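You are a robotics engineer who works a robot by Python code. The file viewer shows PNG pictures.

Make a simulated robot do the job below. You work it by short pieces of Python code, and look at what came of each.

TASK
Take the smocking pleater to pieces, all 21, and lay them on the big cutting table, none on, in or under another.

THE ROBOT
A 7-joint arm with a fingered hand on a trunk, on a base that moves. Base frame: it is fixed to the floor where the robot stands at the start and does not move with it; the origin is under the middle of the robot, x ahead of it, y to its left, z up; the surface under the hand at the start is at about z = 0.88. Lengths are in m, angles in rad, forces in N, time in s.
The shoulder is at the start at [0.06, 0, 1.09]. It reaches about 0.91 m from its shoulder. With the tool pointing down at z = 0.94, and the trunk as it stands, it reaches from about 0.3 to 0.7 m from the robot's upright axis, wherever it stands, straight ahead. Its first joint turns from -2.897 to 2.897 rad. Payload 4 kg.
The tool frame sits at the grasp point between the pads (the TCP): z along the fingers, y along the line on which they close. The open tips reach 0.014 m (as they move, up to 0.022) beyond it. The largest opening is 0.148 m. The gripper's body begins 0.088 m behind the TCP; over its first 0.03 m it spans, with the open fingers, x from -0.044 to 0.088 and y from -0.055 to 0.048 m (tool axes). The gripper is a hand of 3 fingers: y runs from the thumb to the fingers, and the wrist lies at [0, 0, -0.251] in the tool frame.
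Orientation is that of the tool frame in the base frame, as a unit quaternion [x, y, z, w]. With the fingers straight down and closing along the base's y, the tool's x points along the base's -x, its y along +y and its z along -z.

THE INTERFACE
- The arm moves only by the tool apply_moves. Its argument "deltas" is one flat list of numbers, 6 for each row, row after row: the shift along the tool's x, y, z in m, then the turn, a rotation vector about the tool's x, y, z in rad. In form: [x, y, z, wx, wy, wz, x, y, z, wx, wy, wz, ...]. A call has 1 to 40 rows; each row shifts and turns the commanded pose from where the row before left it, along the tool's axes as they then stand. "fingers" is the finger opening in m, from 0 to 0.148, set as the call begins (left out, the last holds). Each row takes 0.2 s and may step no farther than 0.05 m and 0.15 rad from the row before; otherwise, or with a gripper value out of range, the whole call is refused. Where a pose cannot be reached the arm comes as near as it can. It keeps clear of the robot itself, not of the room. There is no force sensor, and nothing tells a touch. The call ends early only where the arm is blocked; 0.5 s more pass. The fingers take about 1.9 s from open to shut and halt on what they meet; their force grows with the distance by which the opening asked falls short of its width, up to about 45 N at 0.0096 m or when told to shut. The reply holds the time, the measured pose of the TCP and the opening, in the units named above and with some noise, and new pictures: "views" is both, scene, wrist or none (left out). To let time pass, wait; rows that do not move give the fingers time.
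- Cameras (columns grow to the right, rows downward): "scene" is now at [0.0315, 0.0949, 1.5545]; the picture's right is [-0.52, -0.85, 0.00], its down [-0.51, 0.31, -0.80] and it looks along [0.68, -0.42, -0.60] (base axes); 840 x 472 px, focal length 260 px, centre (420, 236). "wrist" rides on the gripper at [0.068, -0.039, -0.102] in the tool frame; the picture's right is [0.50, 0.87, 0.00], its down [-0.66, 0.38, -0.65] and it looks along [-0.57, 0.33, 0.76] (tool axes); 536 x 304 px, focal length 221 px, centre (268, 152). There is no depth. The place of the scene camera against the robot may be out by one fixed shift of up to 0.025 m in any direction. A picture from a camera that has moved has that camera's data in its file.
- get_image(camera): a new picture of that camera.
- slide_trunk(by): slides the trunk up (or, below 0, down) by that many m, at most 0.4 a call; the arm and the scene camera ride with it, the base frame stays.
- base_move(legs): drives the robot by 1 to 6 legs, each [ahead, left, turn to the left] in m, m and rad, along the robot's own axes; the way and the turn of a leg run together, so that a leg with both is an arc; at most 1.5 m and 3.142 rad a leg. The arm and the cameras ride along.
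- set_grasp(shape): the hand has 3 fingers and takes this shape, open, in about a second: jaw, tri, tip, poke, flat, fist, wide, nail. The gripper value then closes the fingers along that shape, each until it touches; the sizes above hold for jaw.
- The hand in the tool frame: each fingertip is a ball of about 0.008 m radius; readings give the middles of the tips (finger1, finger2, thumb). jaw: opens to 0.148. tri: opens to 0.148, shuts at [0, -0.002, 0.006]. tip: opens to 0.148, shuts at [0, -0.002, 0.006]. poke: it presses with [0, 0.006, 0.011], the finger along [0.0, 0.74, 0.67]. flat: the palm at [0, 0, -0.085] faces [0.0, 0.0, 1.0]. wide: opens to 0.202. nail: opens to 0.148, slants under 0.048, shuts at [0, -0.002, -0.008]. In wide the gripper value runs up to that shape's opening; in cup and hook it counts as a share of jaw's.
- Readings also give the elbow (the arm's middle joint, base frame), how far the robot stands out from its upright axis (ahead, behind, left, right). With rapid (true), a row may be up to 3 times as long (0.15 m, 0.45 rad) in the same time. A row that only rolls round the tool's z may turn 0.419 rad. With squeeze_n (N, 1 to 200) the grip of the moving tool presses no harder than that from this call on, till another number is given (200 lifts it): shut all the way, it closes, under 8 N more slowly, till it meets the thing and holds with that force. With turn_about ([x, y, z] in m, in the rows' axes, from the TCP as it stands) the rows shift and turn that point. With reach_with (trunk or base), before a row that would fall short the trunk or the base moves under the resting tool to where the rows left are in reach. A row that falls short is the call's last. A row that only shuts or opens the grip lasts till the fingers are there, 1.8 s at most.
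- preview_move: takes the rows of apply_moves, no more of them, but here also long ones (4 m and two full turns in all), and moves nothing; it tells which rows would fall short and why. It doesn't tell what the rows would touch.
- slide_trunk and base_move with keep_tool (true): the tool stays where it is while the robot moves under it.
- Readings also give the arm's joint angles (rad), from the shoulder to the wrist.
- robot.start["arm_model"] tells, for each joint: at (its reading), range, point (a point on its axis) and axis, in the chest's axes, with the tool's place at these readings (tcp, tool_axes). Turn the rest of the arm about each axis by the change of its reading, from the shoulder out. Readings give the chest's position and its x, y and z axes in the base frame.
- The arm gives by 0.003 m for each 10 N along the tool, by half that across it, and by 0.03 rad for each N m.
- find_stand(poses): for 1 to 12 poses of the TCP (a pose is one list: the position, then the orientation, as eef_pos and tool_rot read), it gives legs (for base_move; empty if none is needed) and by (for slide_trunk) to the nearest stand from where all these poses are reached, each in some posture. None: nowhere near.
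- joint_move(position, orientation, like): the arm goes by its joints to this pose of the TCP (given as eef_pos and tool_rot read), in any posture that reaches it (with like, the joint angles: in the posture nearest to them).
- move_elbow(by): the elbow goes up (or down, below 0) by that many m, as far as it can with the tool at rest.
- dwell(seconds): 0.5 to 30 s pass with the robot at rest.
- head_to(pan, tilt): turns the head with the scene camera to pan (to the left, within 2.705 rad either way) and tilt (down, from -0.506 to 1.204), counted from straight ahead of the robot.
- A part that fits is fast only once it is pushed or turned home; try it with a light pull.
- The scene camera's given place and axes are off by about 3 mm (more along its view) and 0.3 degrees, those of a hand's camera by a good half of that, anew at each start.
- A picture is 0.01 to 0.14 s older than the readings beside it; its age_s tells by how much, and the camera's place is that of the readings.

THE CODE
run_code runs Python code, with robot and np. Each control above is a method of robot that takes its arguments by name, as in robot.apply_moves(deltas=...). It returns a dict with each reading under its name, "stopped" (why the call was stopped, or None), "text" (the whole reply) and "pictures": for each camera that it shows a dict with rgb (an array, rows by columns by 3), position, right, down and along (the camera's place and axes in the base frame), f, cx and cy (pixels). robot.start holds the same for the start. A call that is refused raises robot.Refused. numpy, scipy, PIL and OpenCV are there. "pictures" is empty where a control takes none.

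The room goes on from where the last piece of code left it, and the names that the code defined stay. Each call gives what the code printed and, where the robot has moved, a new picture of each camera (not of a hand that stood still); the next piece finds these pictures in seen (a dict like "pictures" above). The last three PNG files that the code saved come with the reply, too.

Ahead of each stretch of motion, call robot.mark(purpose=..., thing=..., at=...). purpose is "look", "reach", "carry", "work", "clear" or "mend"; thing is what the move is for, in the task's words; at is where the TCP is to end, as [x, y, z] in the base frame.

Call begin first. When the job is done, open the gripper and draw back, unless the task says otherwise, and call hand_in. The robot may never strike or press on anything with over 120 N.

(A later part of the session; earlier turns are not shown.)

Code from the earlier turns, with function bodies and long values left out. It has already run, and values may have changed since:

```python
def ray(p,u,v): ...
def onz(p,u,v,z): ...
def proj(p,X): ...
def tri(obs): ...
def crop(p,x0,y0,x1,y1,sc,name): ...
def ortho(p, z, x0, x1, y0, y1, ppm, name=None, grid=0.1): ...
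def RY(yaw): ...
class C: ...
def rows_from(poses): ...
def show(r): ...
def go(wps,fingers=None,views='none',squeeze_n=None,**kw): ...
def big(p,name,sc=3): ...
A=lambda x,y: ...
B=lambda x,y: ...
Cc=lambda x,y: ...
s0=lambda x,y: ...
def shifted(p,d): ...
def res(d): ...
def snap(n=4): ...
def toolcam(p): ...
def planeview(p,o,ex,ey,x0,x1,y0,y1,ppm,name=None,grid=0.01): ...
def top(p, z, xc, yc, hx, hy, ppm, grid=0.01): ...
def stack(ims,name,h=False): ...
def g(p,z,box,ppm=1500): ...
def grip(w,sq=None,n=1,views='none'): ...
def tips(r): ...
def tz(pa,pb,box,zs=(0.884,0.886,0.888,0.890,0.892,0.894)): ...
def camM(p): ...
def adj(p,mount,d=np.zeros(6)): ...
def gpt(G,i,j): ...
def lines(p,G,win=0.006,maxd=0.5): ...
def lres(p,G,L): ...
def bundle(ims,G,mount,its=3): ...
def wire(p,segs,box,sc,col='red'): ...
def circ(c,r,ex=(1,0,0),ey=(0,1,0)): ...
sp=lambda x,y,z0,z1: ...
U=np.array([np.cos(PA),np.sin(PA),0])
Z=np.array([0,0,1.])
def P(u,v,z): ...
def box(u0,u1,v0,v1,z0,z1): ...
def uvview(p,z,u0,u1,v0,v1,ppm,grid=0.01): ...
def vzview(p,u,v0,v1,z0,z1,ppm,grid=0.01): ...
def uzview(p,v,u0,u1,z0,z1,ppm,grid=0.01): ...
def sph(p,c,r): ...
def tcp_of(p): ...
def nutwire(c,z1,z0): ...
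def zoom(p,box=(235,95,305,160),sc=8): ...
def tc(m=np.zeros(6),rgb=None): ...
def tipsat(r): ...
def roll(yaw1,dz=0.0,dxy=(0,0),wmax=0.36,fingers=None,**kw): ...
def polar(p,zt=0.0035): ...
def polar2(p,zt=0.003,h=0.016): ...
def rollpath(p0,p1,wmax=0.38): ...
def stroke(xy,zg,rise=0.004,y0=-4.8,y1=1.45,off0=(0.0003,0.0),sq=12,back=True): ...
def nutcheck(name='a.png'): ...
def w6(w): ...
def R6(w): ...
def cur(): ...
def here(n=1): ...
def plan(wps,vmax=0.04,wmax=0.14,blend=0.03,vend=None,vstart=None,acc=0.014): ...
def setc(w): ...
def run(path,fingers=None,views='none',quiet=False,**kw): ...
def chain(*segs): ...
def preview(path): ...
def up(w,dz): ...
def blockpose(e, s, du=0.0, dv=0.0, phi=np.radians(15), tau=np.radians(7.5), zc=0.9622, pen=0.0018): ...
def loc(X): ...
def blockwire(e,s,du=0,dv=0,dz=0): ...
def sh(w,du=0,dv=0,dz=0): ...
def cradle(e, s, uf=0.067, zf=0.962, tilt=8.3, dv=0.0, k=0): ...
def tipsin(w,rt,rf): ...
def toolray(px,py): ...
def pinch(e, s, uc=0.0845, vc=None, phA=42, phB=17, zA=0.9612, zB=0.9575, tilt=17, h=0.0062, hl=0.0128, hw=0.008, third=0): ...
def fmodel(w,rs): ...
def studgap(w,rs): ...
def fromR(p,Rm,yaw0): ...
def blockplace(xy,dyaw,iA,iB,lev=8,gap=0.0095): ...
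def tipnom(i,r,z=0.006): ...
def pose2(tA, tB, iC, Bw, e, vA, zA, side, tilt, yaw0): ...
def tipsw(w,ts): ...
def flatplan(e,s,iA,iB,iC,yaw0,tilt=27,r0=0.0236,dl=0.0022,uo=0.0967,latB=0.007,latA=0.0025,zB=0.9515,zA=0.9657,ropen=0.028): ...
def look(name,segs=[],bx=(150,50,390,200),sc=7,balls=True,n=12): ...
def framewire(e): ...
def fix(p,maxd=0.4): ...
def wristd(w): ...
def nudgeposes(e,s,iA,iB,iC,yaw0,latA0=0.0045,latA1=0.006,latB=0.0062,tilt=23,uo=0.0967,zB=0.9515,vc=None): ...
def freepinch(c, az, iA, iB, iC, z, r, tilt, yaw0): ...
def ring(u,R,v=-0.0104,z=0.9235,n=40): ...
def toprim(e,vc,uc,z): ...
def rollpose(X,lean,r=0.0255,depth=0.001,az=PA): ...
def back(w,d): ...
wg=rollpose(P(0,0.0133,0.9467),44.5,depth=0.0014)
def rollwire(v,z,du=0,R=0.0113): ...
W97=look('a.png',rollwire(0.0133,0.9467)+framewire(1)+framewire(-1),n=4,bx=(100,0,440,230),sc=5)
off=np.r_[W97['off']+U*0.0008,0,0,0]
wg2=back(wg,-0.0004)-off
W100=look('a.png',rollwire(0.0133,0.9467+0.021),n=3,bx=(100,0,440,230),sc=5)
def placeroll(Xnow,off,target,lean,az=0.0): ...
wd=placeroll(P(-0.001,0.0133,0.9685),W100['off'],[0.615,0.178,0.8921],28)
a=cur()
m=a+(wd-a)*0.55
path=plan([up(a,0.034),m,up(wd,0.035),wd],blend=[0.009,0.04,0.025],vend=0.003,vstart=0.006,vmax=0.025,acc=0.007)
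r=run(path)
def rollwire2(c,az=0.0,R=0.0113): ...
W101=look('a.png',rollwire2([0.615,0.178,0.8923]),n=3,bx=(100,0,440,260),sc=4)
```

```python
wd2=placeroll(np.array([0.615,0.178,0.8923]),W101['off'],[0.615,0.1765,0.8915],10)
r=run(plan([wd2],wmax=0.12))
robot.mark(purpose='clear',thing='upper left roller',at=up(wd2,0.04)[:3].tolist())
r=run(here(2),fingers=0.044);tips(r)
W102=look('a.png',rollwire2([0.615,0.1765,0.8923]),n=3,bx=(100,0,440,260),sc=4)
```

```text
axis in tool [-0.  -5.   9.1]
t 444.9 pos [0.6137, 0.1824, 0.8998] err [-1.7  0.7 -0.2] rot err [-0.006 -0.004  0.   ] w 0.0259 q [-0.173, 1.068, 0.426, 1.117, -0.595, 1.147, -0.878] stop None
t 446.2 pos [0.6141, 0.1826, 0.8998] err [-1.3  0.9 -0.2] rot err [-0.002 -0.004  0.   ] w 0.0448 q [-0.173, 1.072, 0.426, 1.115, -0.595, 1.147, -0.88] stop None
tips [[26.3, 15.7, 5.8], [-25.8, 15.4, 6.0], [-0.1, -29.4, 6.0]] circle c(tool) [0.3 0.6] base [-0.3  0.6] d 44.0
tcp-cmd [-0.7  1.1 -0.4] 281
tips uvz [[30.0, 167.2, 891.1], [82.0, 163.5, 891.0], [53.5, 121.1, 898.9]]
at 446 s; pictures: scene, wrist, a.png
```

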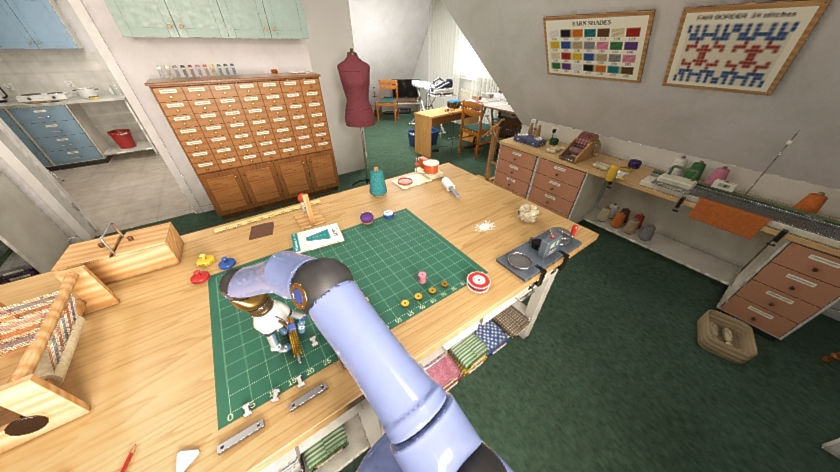

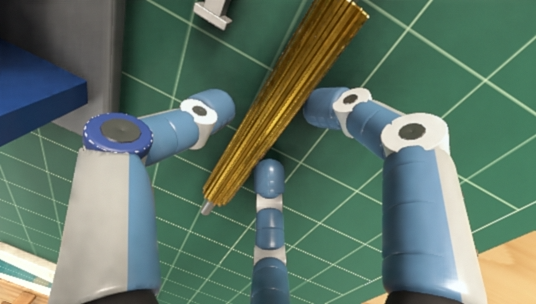

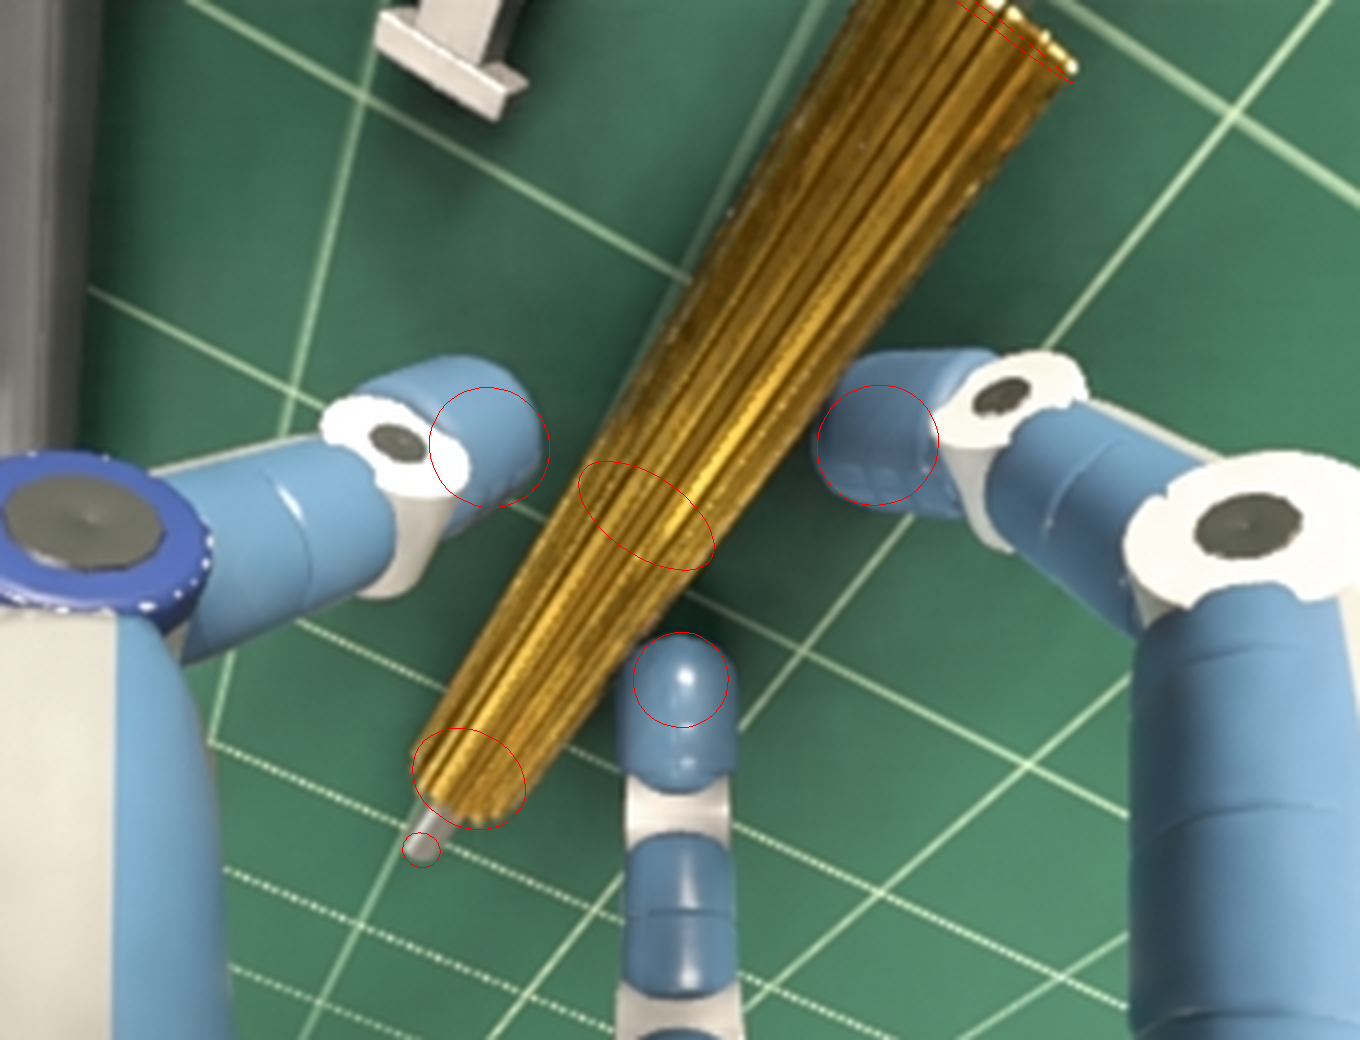

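```python
wg=rollpose(P(0,-0.0106,0.9467),0,r=0.022,depth=-0.0022);wg[:3]-=[-0.0002,0.0007,-0.0005]
a=cur();m=a+(wg-a)*0.3;m[2]=1.005
path=plan([up(a,0.05),m,up(wg,0.055),wg],blend=[0.02,0.04,0.03],vend=0.004)
preview(path)
robot.mark(purpose='reach',thing='upper right roller',at=wg[:3].tolist())
r=run(path);tips(r)
W103=look('b.png',rollwire(-0.0106,0.9467),n=3,bx=(100,0,440,230),sc=5)
```

```text
every row is in reach
fingertips at the last pose, as now bent (base frame): [[0.543, 0.037, 0.944], [0.594, 0.04, 0.944], [0.572, -0.006, 0.944]]
t 448.4 pos [0.5704, 0.0233, 0.9499] err [ 0.7  0.6 -1.1] rot err [-0.     0.002  0.001] w 0.0442 q [0.335, 0.763, 0.555, 1.597, -0.473, 0.922, -1.25] stop None
tips [[26.3, 15.7, 5.8], [-25.8, 15.4, 6.0], [-0.1, -29.4, 6.0]] circle c(tool) [0.3 0.6] base [-0.4  0.6] d 44.0
tcp-cmd [-0.5  1.  -0.2] 241
tips uvz [[-26.6, 10.8, 945.1], [25.5, 10.6, 944.7], [-0.1, -34.2, 944.8]]
at 448 s; pictures: scene, wrist, b.png
```

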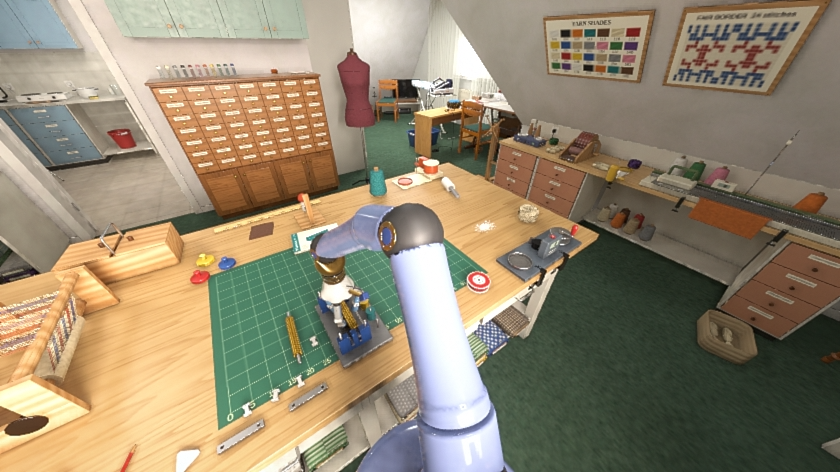

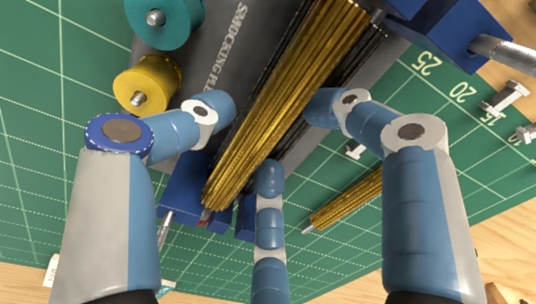

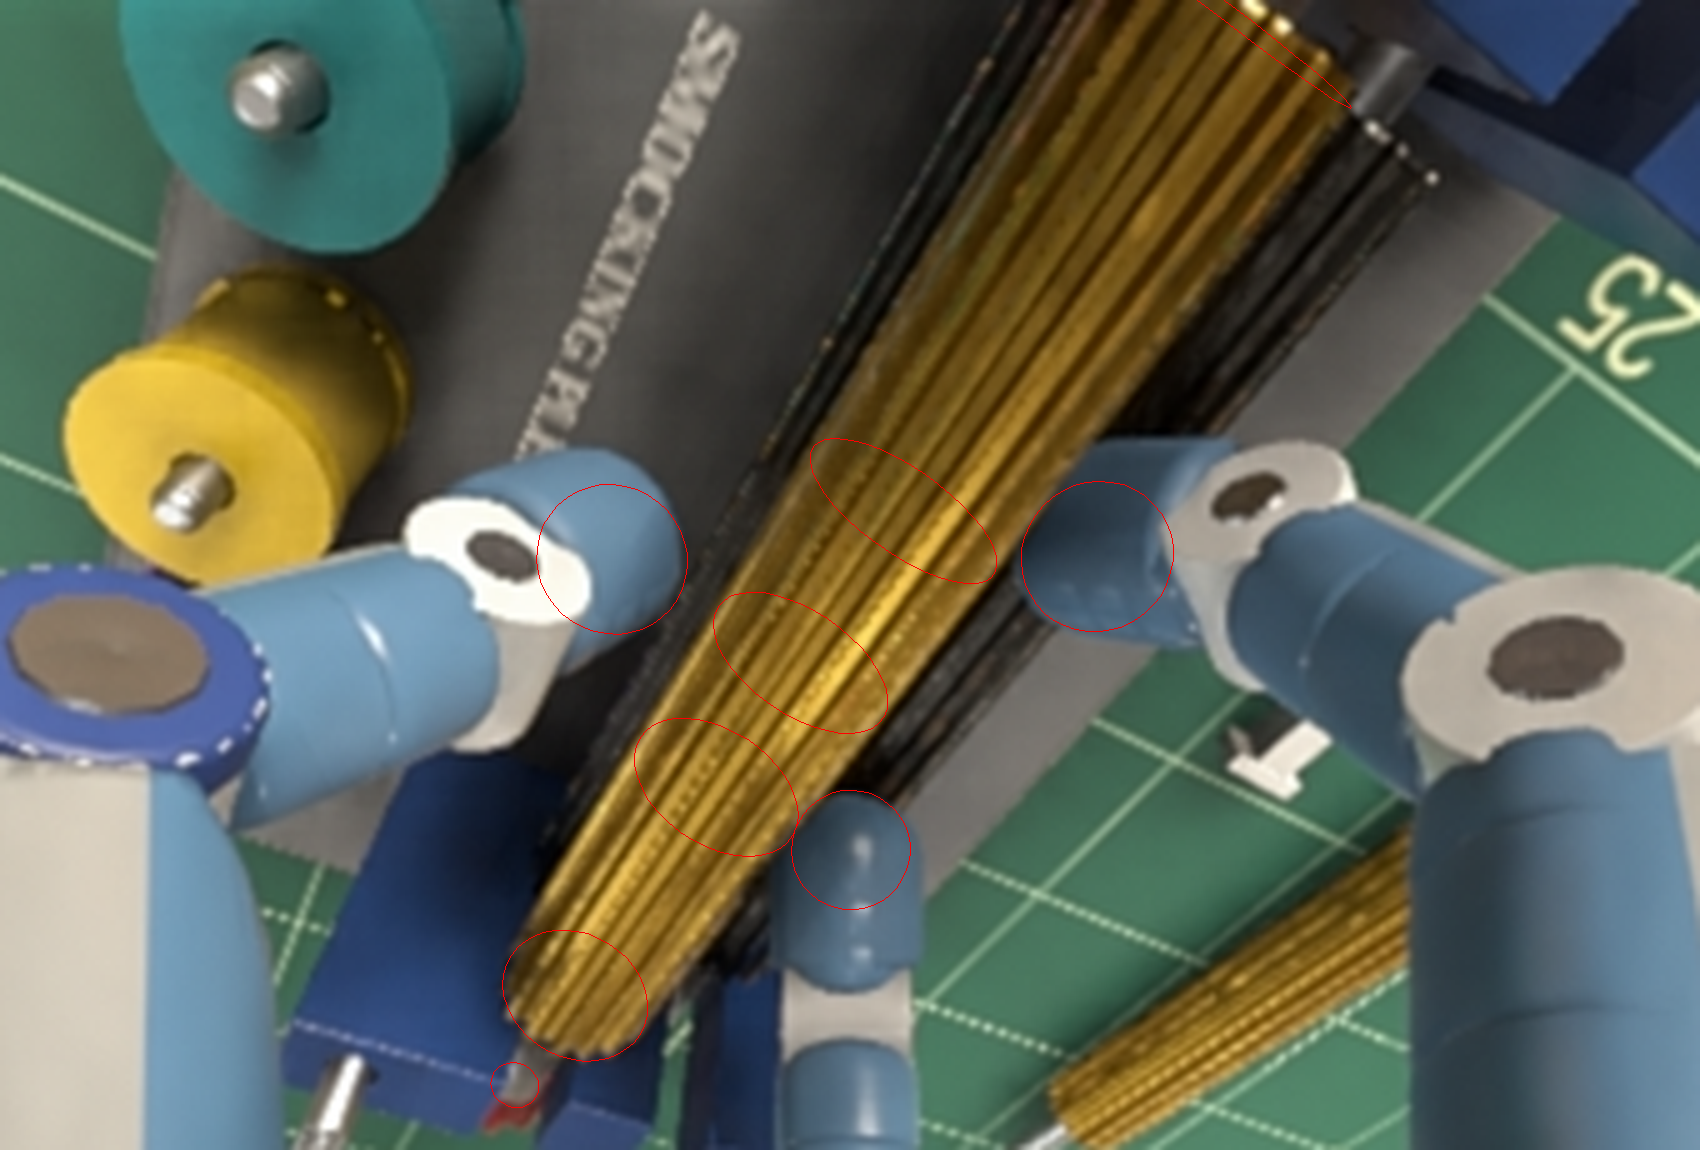

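```python
a=cur()
r=run([a,a],fingers=0.015,squeeze_n=15);tips(r)
robot.mark(purpose='carry',thing='upper right roller',at=[0.615,0.233,0.90])
r=run([up(a,0.003),up(a,0.008),up(a,0.014),up(a,0.02),up(a,0.024)]);tips(r)
W104=look('a.png',rollwire(-0.0106,0.9467+0.023,-0.001),n=3,bx=(100,0,440,230),sc=5)
```

```text
t 450.1 pos [0.5702, 0.0244, 0.9499] err [ 0.5  1.7 -1.1] rot err [-0.     0.002  0.001] w 0.0263 q [0.333, 0.764, 0.553, 1.597, -0.475, 0.92, -1.25] stop None
tips [[8.7, 9.1, 2.5], [-10.3, 9.5, 2.0], [0.0, -23.0, 5.5]] circle c(tool) [-1.1 -5.5] base [ 1.5 -5.4] d 19.1
t 451.6 pos [0.57, 0.0235, 0.975] err [0.3 0.8 0. ] rot err [0.002 0.002 0.001] w 0.0261 q [0.346, 0.726, 0.572, 1.58, -0.449, 0.972, -1.269] stop None
tips [[9.4, 7.9, 2.5], [-9.8, 7.3, 3.1], [-0.6, -23.9, 5.8]] circle c(tool) [ 0.2 -6.7] base [ 0.2 -6.7] d 18.5
tcp-cmd [0.4 0.9 0.4] 287
tips uvz [[-8.8, 3.0, 972.9], [10.4, 2.4, 972.3], [1.2, -28.8, 969.5]]
at 452 s; pictures: scene, wrist, a.png
```

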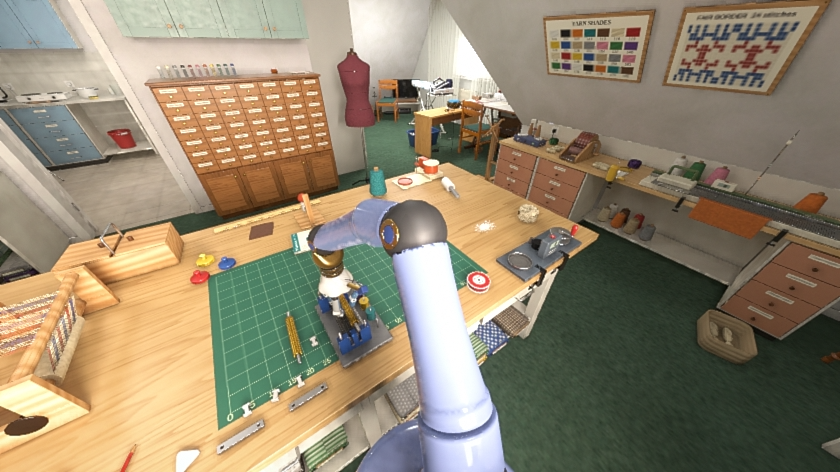

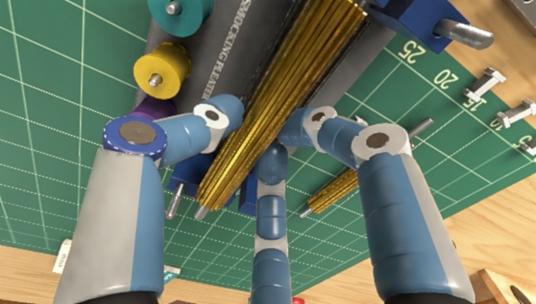

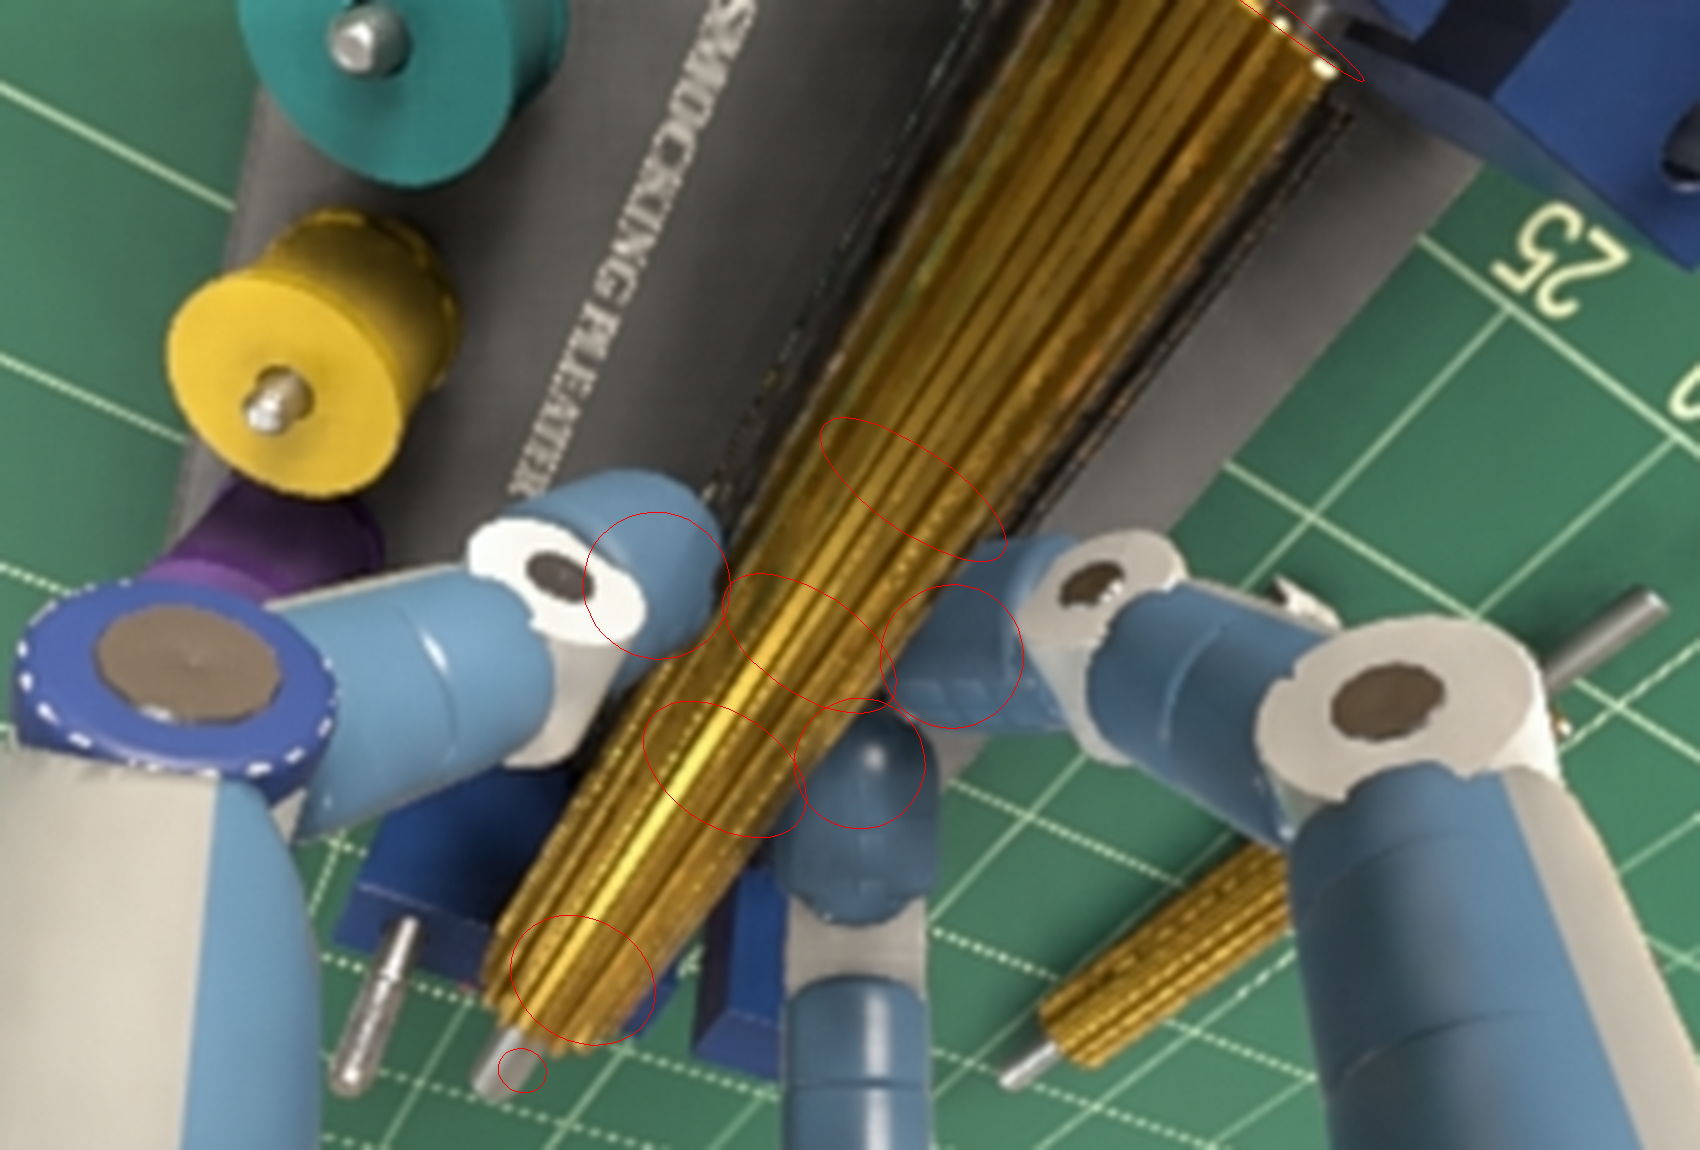

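```python
wd=placeroll(P(0,-0.0133,0.9715),W104['off'],[0.615,0.228,0.8919],0)
a=cur();m=a+(wd-a)*0.55;m[2]=a[2]+0.028
path=plan([up(a,0.03),m,up(wd,0.035),wd],blend=[0.009,0.05,0.025],vend=0.003,vstart=0.006,vmax=0.032,acc=0.009)
preview(path)
robot.mark(purpose='carry',thing='upper right roller',at=wd[:3].tolist())
r=run(path);tips(r)
W105=look('b.png',rollwire2([0.615,0.228,0.8923]),n=3,bx=(100,0,440,260),sc=4)
```

```text
axis in tool [ 0.6 -8.4  3.9]
every row is in reach
fingertips at the last pose, as now bent (base frame): [[0.606, 0.244, 0.891], [0.625, 0.243, 0.891], [0.615, 0.212, 0.888]]
t 454.5 pos [0.615, 0.2372, 0.8946] err [-0.2  1.7 -0.8] rot err [0.    0.004 0.006] w 0.0261 q [-0.162, 1.098, 0.489, 1.082, -0.492, 1.068, -0.925] stop None
tips [[10.1, 8.4, 2.3], [-9.9, 9.0, 2.5], [-0.6, -23.9, 5.8]] circle c(tool) [-0.3 -6.1] base [ 0.3 -6.1] d 19.7
tcp-cmd [-0.3  1.4  0.6] 239
tips uvz [[49.5, 214.0, 893.8], [69.5, 213.4, 893.5], [58.3, 181.2, 890.2]]
at 454 s; pictures: scene, wrist, b.png
```

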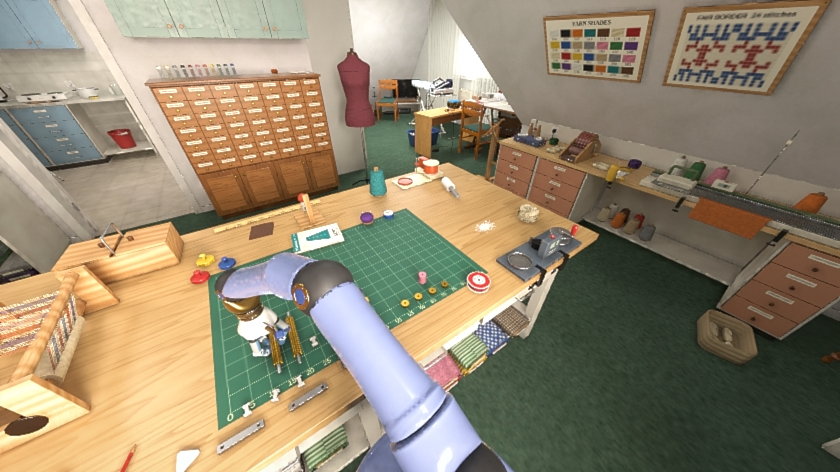

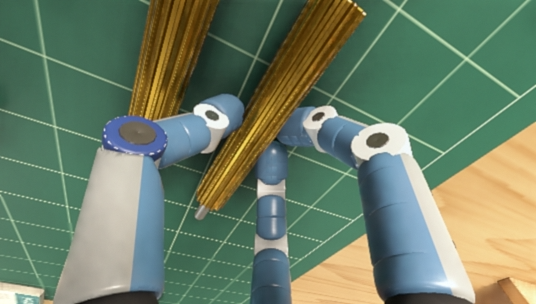

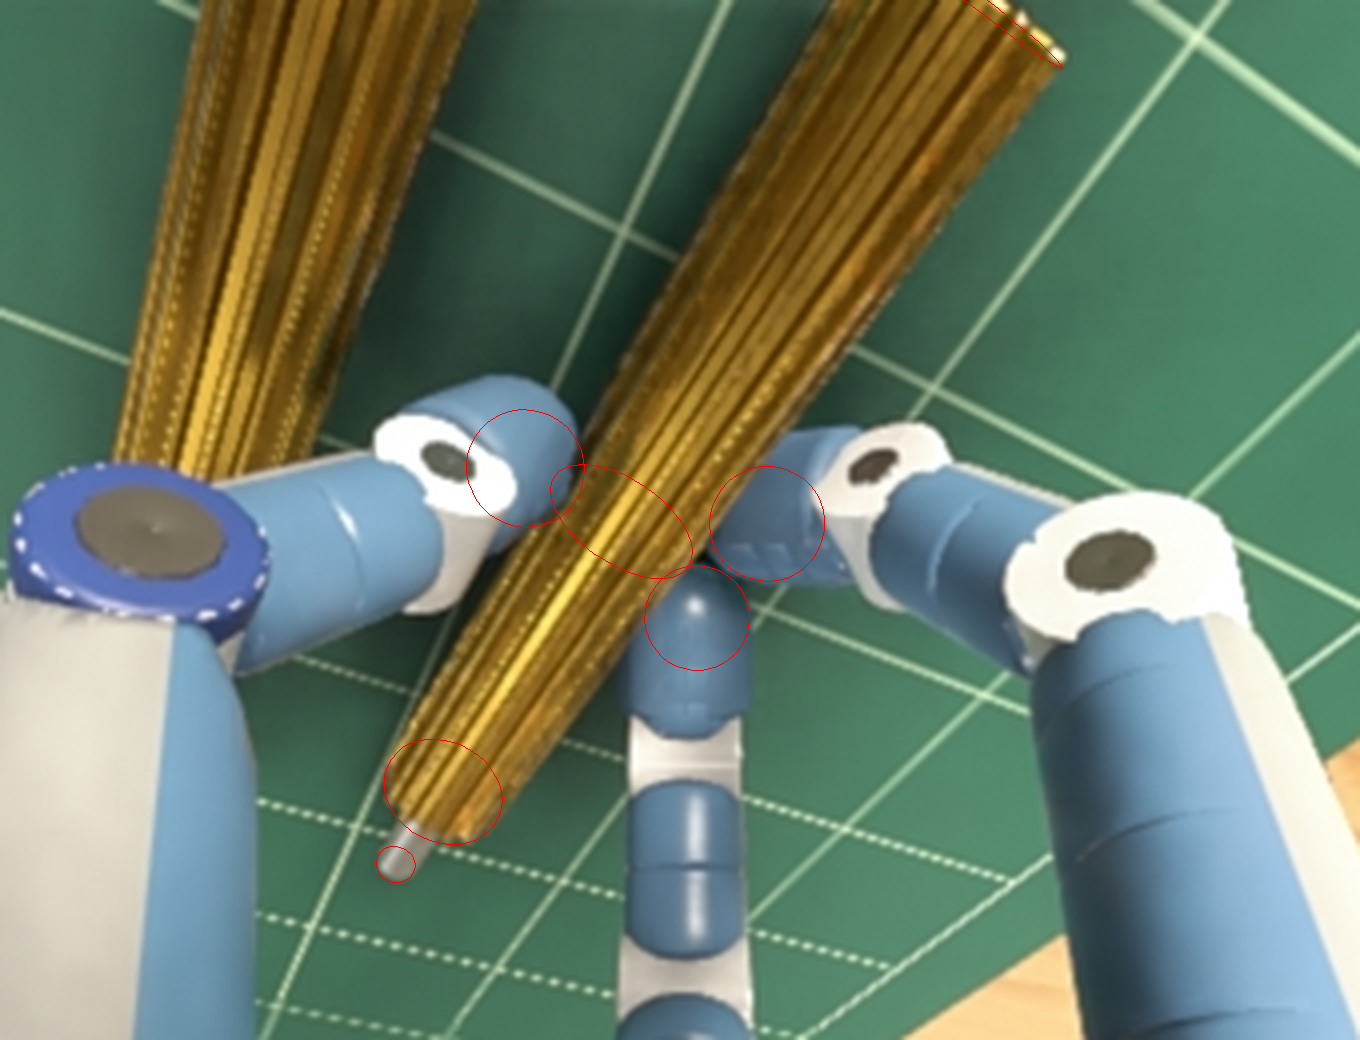

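```python
a=cur()
robot.mark(purpose='clear',thing='upper right roller',at=up(a,0.04)[:3].tolist())
r=run(here(2),fingers=0.045);tips(r)
W106=snap(2)
wg=rollpose(P(0,0.0133,0.9235),49,depth=0.0003)
print(wg,tipsw(wg,[tipnom(i,0.027) for i in range(3)]),wristd(wg))
robot.mark(purpose='reach',thing='lower left roller',at=wg[:3].tolist())
p1=chain(dict(wps=[up(a,0.045),back(wg,0.085),back(wg,0.016)],blend=[0.022,0.035],vend=0.006))
preview(p1)
r=run(p1[:2],quiet=True) if False else None
r=run(p1);tips(r)
W107=look('a.png',rollwire(0.0133,0.9235)+framewire(1)+framewire(-1),n=4,bx=(100,0,440,230),sc=5)
```

```text
t 456.0 pos [0.6141, 0.236, 0.896] err [-1.1  0.5  0.6] rot err [0.    0.004 0.006] w 0.0471 q [-0.148, 1.107, 0.517, 1.084, -0.524, 1.073, -0.911] stop None
tips [[25.7, 14.5, 6.2], [-25.5, 14.8, 6.0], [0.3, -30.8, 6.1]] circle c(tool) [ 0.  -0.9] base [-0.  -0.9] d 43.9
[ 0.5678  0.0507  0.9228  0.0646 -0.8534 -0.0552] [[-23.4, 26.6, 908.7], [23.4, 26.6, 908.7], [0.0, -0.0, 939.3]] 0.554014199566226
every row is in reach
fingertips at the last pose, as now bent (base frame): [[0.541, 0.067, 0.917], [0.593, 0.071, 0.917], [0.568, 0.039, 0.952]]
t 459.7 pos [0.5678, 0.0637, 0.9316] err [ 0.8  1.  -1.7] rot err [-0.001  0.003 -0.   ] w 0.0471 q [-0.38, 1.009, 0.148, 1.361, -0.909, 1.372, -0.677] stop None
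tips [[25.7, 14.5, 6.2], [-26.7, 14.7, 6.5], [0.3, -30.8, 6.1]] circle c(tool) [-0.6 -0.5] base [ 0.6 -0.3] d 44.5
tcp-cmd [ 0.5  1.1 -1.3] 124
tips uvz [[-25.1, 40.2, 917.0], [27.3, 40.0, 916.6], [0.3, 10.5, 951.2]]
at 460 s; pictures: scene, wrist, a.png
```

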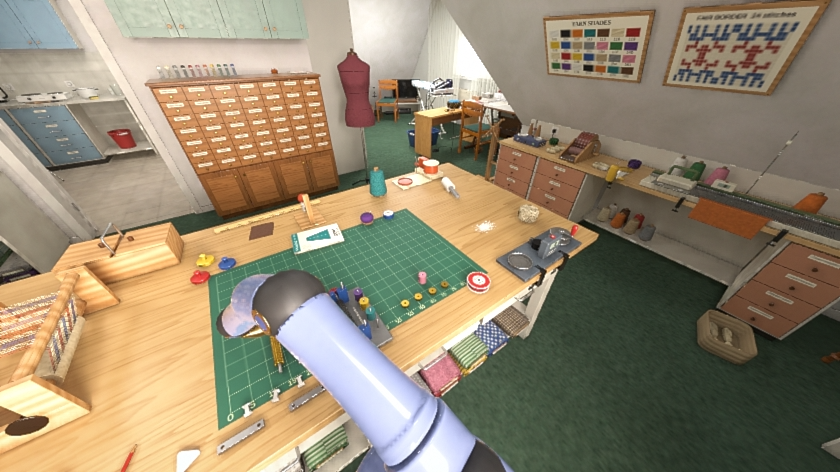

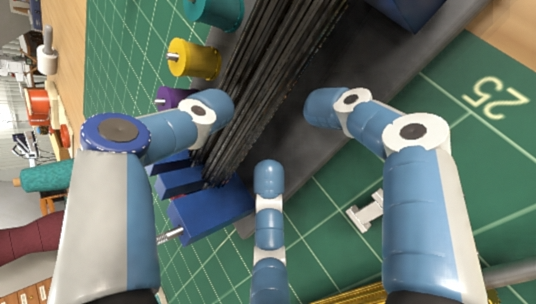

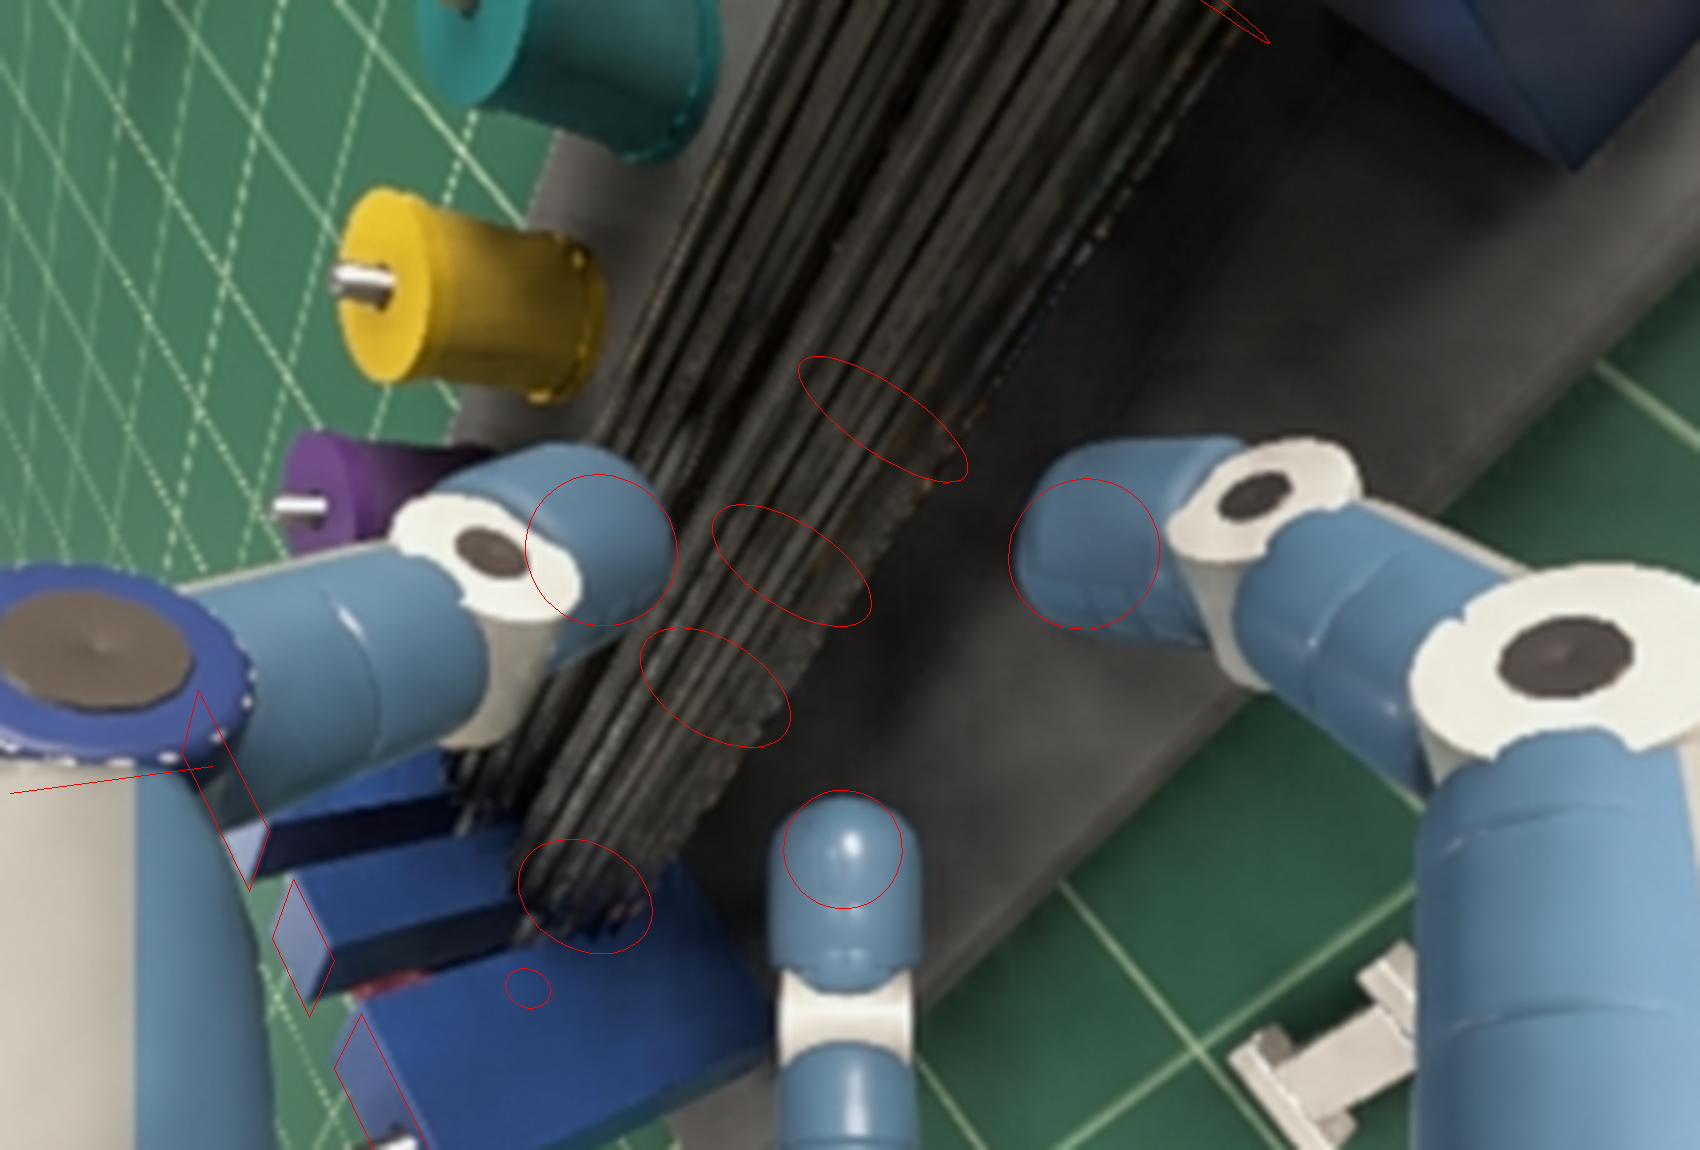

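```python
import inspect
print(wg, cur())
```

```text
[ 0.5678  0.0507  0.9228  0.0646 -0.8534 -0.0552] [ 0.567   0.0627  0.9333  0.0646 -0.8534 -0.0552]
at 460 s; pictures: none, as the robot has not moved
```

```python
segs=rollwire(0.0133,0.9235,-0.0015)+rollwire(-0.0105,0.9235,-0.0015)
W108=look('a.png',segs,bx=(100,20,440,260),sc=4)
from PIL import Image
s=robot.get_image(camera='scene')['pictures']['scene']
Image.fromarray(s['rgb']).resize((1680,944),Image.LANCZOS).save('b.png')
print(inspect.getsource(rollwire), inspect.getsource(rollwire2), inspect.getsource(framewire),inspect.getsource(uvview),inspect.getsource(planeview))
```

```text
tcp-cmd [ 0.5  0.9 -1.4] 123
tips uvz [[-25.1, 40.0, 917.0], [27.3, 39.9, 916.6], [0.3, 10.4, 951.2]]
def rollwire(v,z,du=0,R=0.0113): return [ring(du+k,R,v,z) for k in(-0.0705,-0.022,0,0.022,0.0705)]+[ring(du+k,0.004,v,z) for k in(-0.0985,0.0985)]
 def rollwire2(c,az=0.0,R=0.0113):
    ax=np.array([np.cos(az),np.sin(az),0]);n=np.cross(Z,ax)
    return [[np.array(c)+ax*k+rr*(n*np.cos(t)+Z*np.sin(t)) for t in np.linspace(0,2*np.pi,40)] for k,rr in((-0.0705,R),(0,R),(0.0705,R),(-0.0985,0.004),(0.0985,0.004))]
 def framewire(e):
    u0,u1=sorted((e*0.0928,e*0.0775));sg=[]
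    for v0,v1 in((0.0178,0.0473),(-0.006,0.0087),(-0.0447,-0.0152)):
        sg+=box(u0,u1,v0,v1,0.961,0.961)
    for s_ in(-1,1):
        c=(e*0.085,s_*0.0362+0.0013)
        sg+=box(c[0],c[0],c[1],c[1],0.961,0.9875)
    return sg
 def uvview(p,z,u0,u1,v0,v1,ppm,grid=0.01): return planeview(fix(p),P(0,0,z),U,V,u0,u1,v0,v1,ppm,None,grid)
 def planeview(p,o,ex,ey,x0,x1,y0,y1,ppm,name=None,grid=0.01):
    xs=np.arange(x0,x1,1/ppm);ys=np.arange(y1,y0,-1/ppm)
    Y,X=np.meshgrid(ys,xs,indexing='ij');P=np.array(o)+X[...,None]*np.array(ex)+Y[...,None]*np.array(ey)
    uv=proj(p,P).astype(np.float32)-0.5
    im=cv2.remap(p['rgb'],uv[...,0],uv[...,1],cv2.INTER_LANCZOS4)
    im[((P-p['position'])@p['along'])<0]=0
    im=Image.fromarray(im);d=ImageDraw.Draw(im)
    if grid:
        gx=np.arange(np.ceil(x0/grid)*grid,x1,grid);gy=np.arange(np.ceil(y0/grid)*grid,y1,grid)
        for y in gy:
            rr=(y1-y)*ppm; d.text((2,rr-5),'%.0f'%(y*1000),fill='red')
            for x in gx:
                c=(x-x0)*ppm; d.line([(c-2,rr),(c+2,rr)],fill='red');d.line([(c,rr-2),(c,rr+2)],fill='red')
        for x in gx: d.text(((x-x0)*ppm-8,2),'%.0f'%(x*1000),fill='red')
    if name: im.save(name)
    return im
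at 460 s; pictures: a.png, b.png
```

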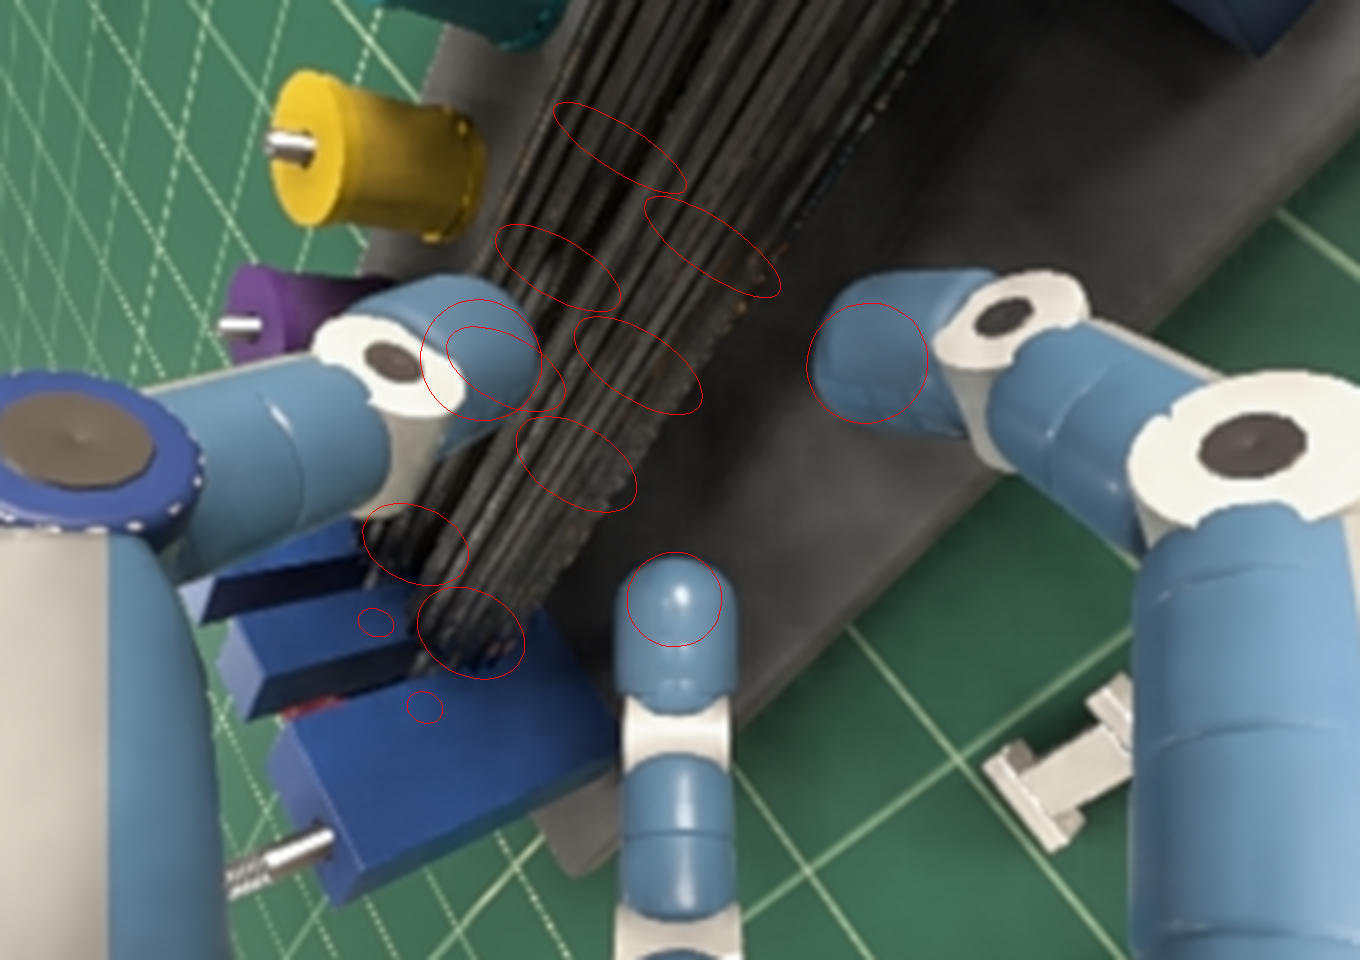

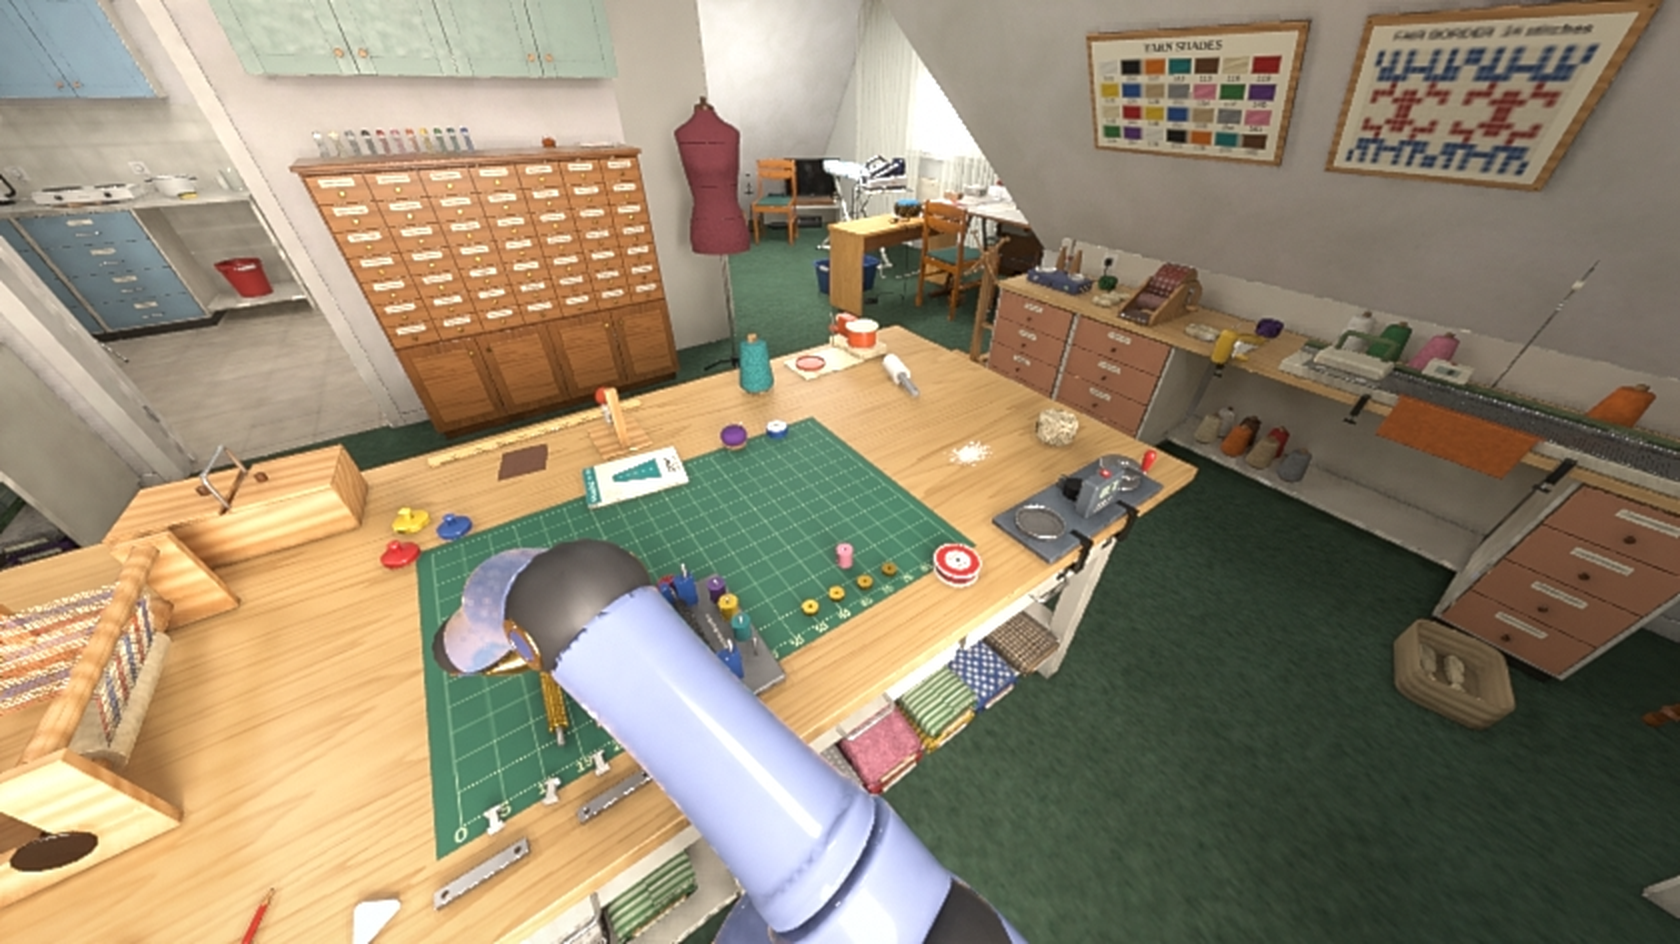

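```python
off=np.array([0.0005,0.001,-0.0013])
for r in(0.0305,0.0275,0.0255,0.0195):
    for d in(0.016,0.008,0.004,0):
        w=back(wg,d);ts=[tipnom(i,r) for i in range(3)]
        T=np.array(tipsw(w,ts))
        print(r,d,T.tolist(),'gaps L',[round(np.hypot(t[1]-13.3,t[2]-923.5)-19.3,1) for t in T],'R',round(np.hypot(T[2,1]+10.5,T[2,2]-923.5)-19.3,1),'base',round(T[0,2]-898-8,1))
```

```text
0.0305 0.016 [[-26.4, 39.8, 917.9], [26.4, 39.8, 917.9], [0.0, 9.8, 952.4]] gaps L [np.float64(7.8), np.float64(7.8), np.float64(9.8)] R 16.0 base 11.9
0.0305 0.008 [[-26.4, 33.8, 912.6], [26.4, 33.8, 912.6], [0.0, 3.7, 947.2]] gaps L [np.float64(3.9), np.float64(3.9), np.float64(6.3)] R 8.3 base 6.6
0.0305 0.004 [[-26.4, 30.7, 910.0], [26.4, 30.7, 910.0], [0.0, 0.7, 944.5]] gaps L [np.float64(2.7), np.float64(2.7), np.float64(5.2)] R 4.5 base 4.0
0.0305 0 [[-26.4, 27.7, 907.4], [26.4, 27.7, 907.4], [0.0, -2.3, 941.9]] gaps L [np.float64(2.3), np.float64(2.3), np.float64(4.8)] R 0.8 base 1.4
0.0275 0.016 [[-23.8, 38.8, 919.0], [23.8, 38.8, 919.0], [0.0, 11.7, 950.1]] gaps L [np.float64(6.6), np.float64(6.6), np.float64(7.3)] R 15.3 base 13.0
0.0275 0.008 [[-23.8, 32.8, 913.8], [23.8, 32.8, 913.8], [0.0, 5.7, 944.9]] gaps L [np.float64(2.5), np.float64(2.5), np.float64(3.4)] R 7.5 base 7.8
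0.0275 0.004 [[-23.8, 29.7, 911.1], [23.8, 29.7, 911.1], [0.0, 2.7, 942.3]] gaps L [np.float64(1.3), np.float64(1.3), np.float64(2.3)] R 3.7 base 5.1
0.0275 0 [[-23.8, 26.7, 908.5], [23.8, 26.7, 908.5], [0.0, -0.3, 939.6]] gaps L [np.float64(0.8), np.float64(0.8), np.float64(1.8)] R -0.2 base 2.5
0.0255 0.016 [[-22.1, 38.1, 919.8], [22.1, 38.1, 919.8], [0.0, 13.1, 948.6]] gaps L [np.float64(5.8), np.float64(5.8), np.float64(5.8)] R 15.2 base 13.8
0.0255 0.008 [[-22.1, 32.1, 914.5], [22.1, 32.1, 914.5], [0.0, 7.0, 943.4]] gaps L [np.float64(1.5), np.float64(1.5), np.float64(1.6)] R 7.2 base 8.5
0.0255 0.004 [[-22.1, 29.1, 911.9], [22.1, 29.1, 911.9], [0.0, 4.0, 940.8]] gaps L [np.float64(0.3), np.float64(0.3), np.float64(0.3)] R 3.3 base 5.9
0.0255 0 [[-22.1, 26.1, 909.3], [22.1, 26.1, 909.3], [-0.0, 1.0, 938.1]] gaps L [np.float64(-0.2), np.float64(-0.2), np.float64(-0.2)] R -0.7 base 3.3
0.0195 0.016 [[-16.9, 36.2, 922.0], [16.9, 36.2, 922.0], [0.0, 17.0, 944.1]] gaps L [np.float64(3.6), np.float64(3.6), np.float64(1.6)] R 15.1 base 16.0
0.0195 0.008 [[-16.9, 30.1, 916.8], [16.9, 30.1, 916.8], [0.0, 11.0, 938.9]] gaps L [np.float64(-1.2), np.float64(-1.2), np.float64(-3.7)] R 7.1 base 10.8
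0.0195 0.004 [[-16.9, 27.1, 914.2], [16.9, 27.1, 914.2], [0.0, 7.9, 936.2]] gaps L [np.float64(-2.7), np.float64(-2.7), np.float64(-5.5)] R 3.1 base 8.2
0.0195 0 [[-16.9, 24.1, 911.5], [16.9, 24.1, 911.5], [0.0, 4.9, 933.6]] gaps L [np.float64(-3.2), np.float64(-3.2), np.float64(-6.2)] R -0.9 base 5.5
at 460 s; pictures: none, as the robot has not moved
```

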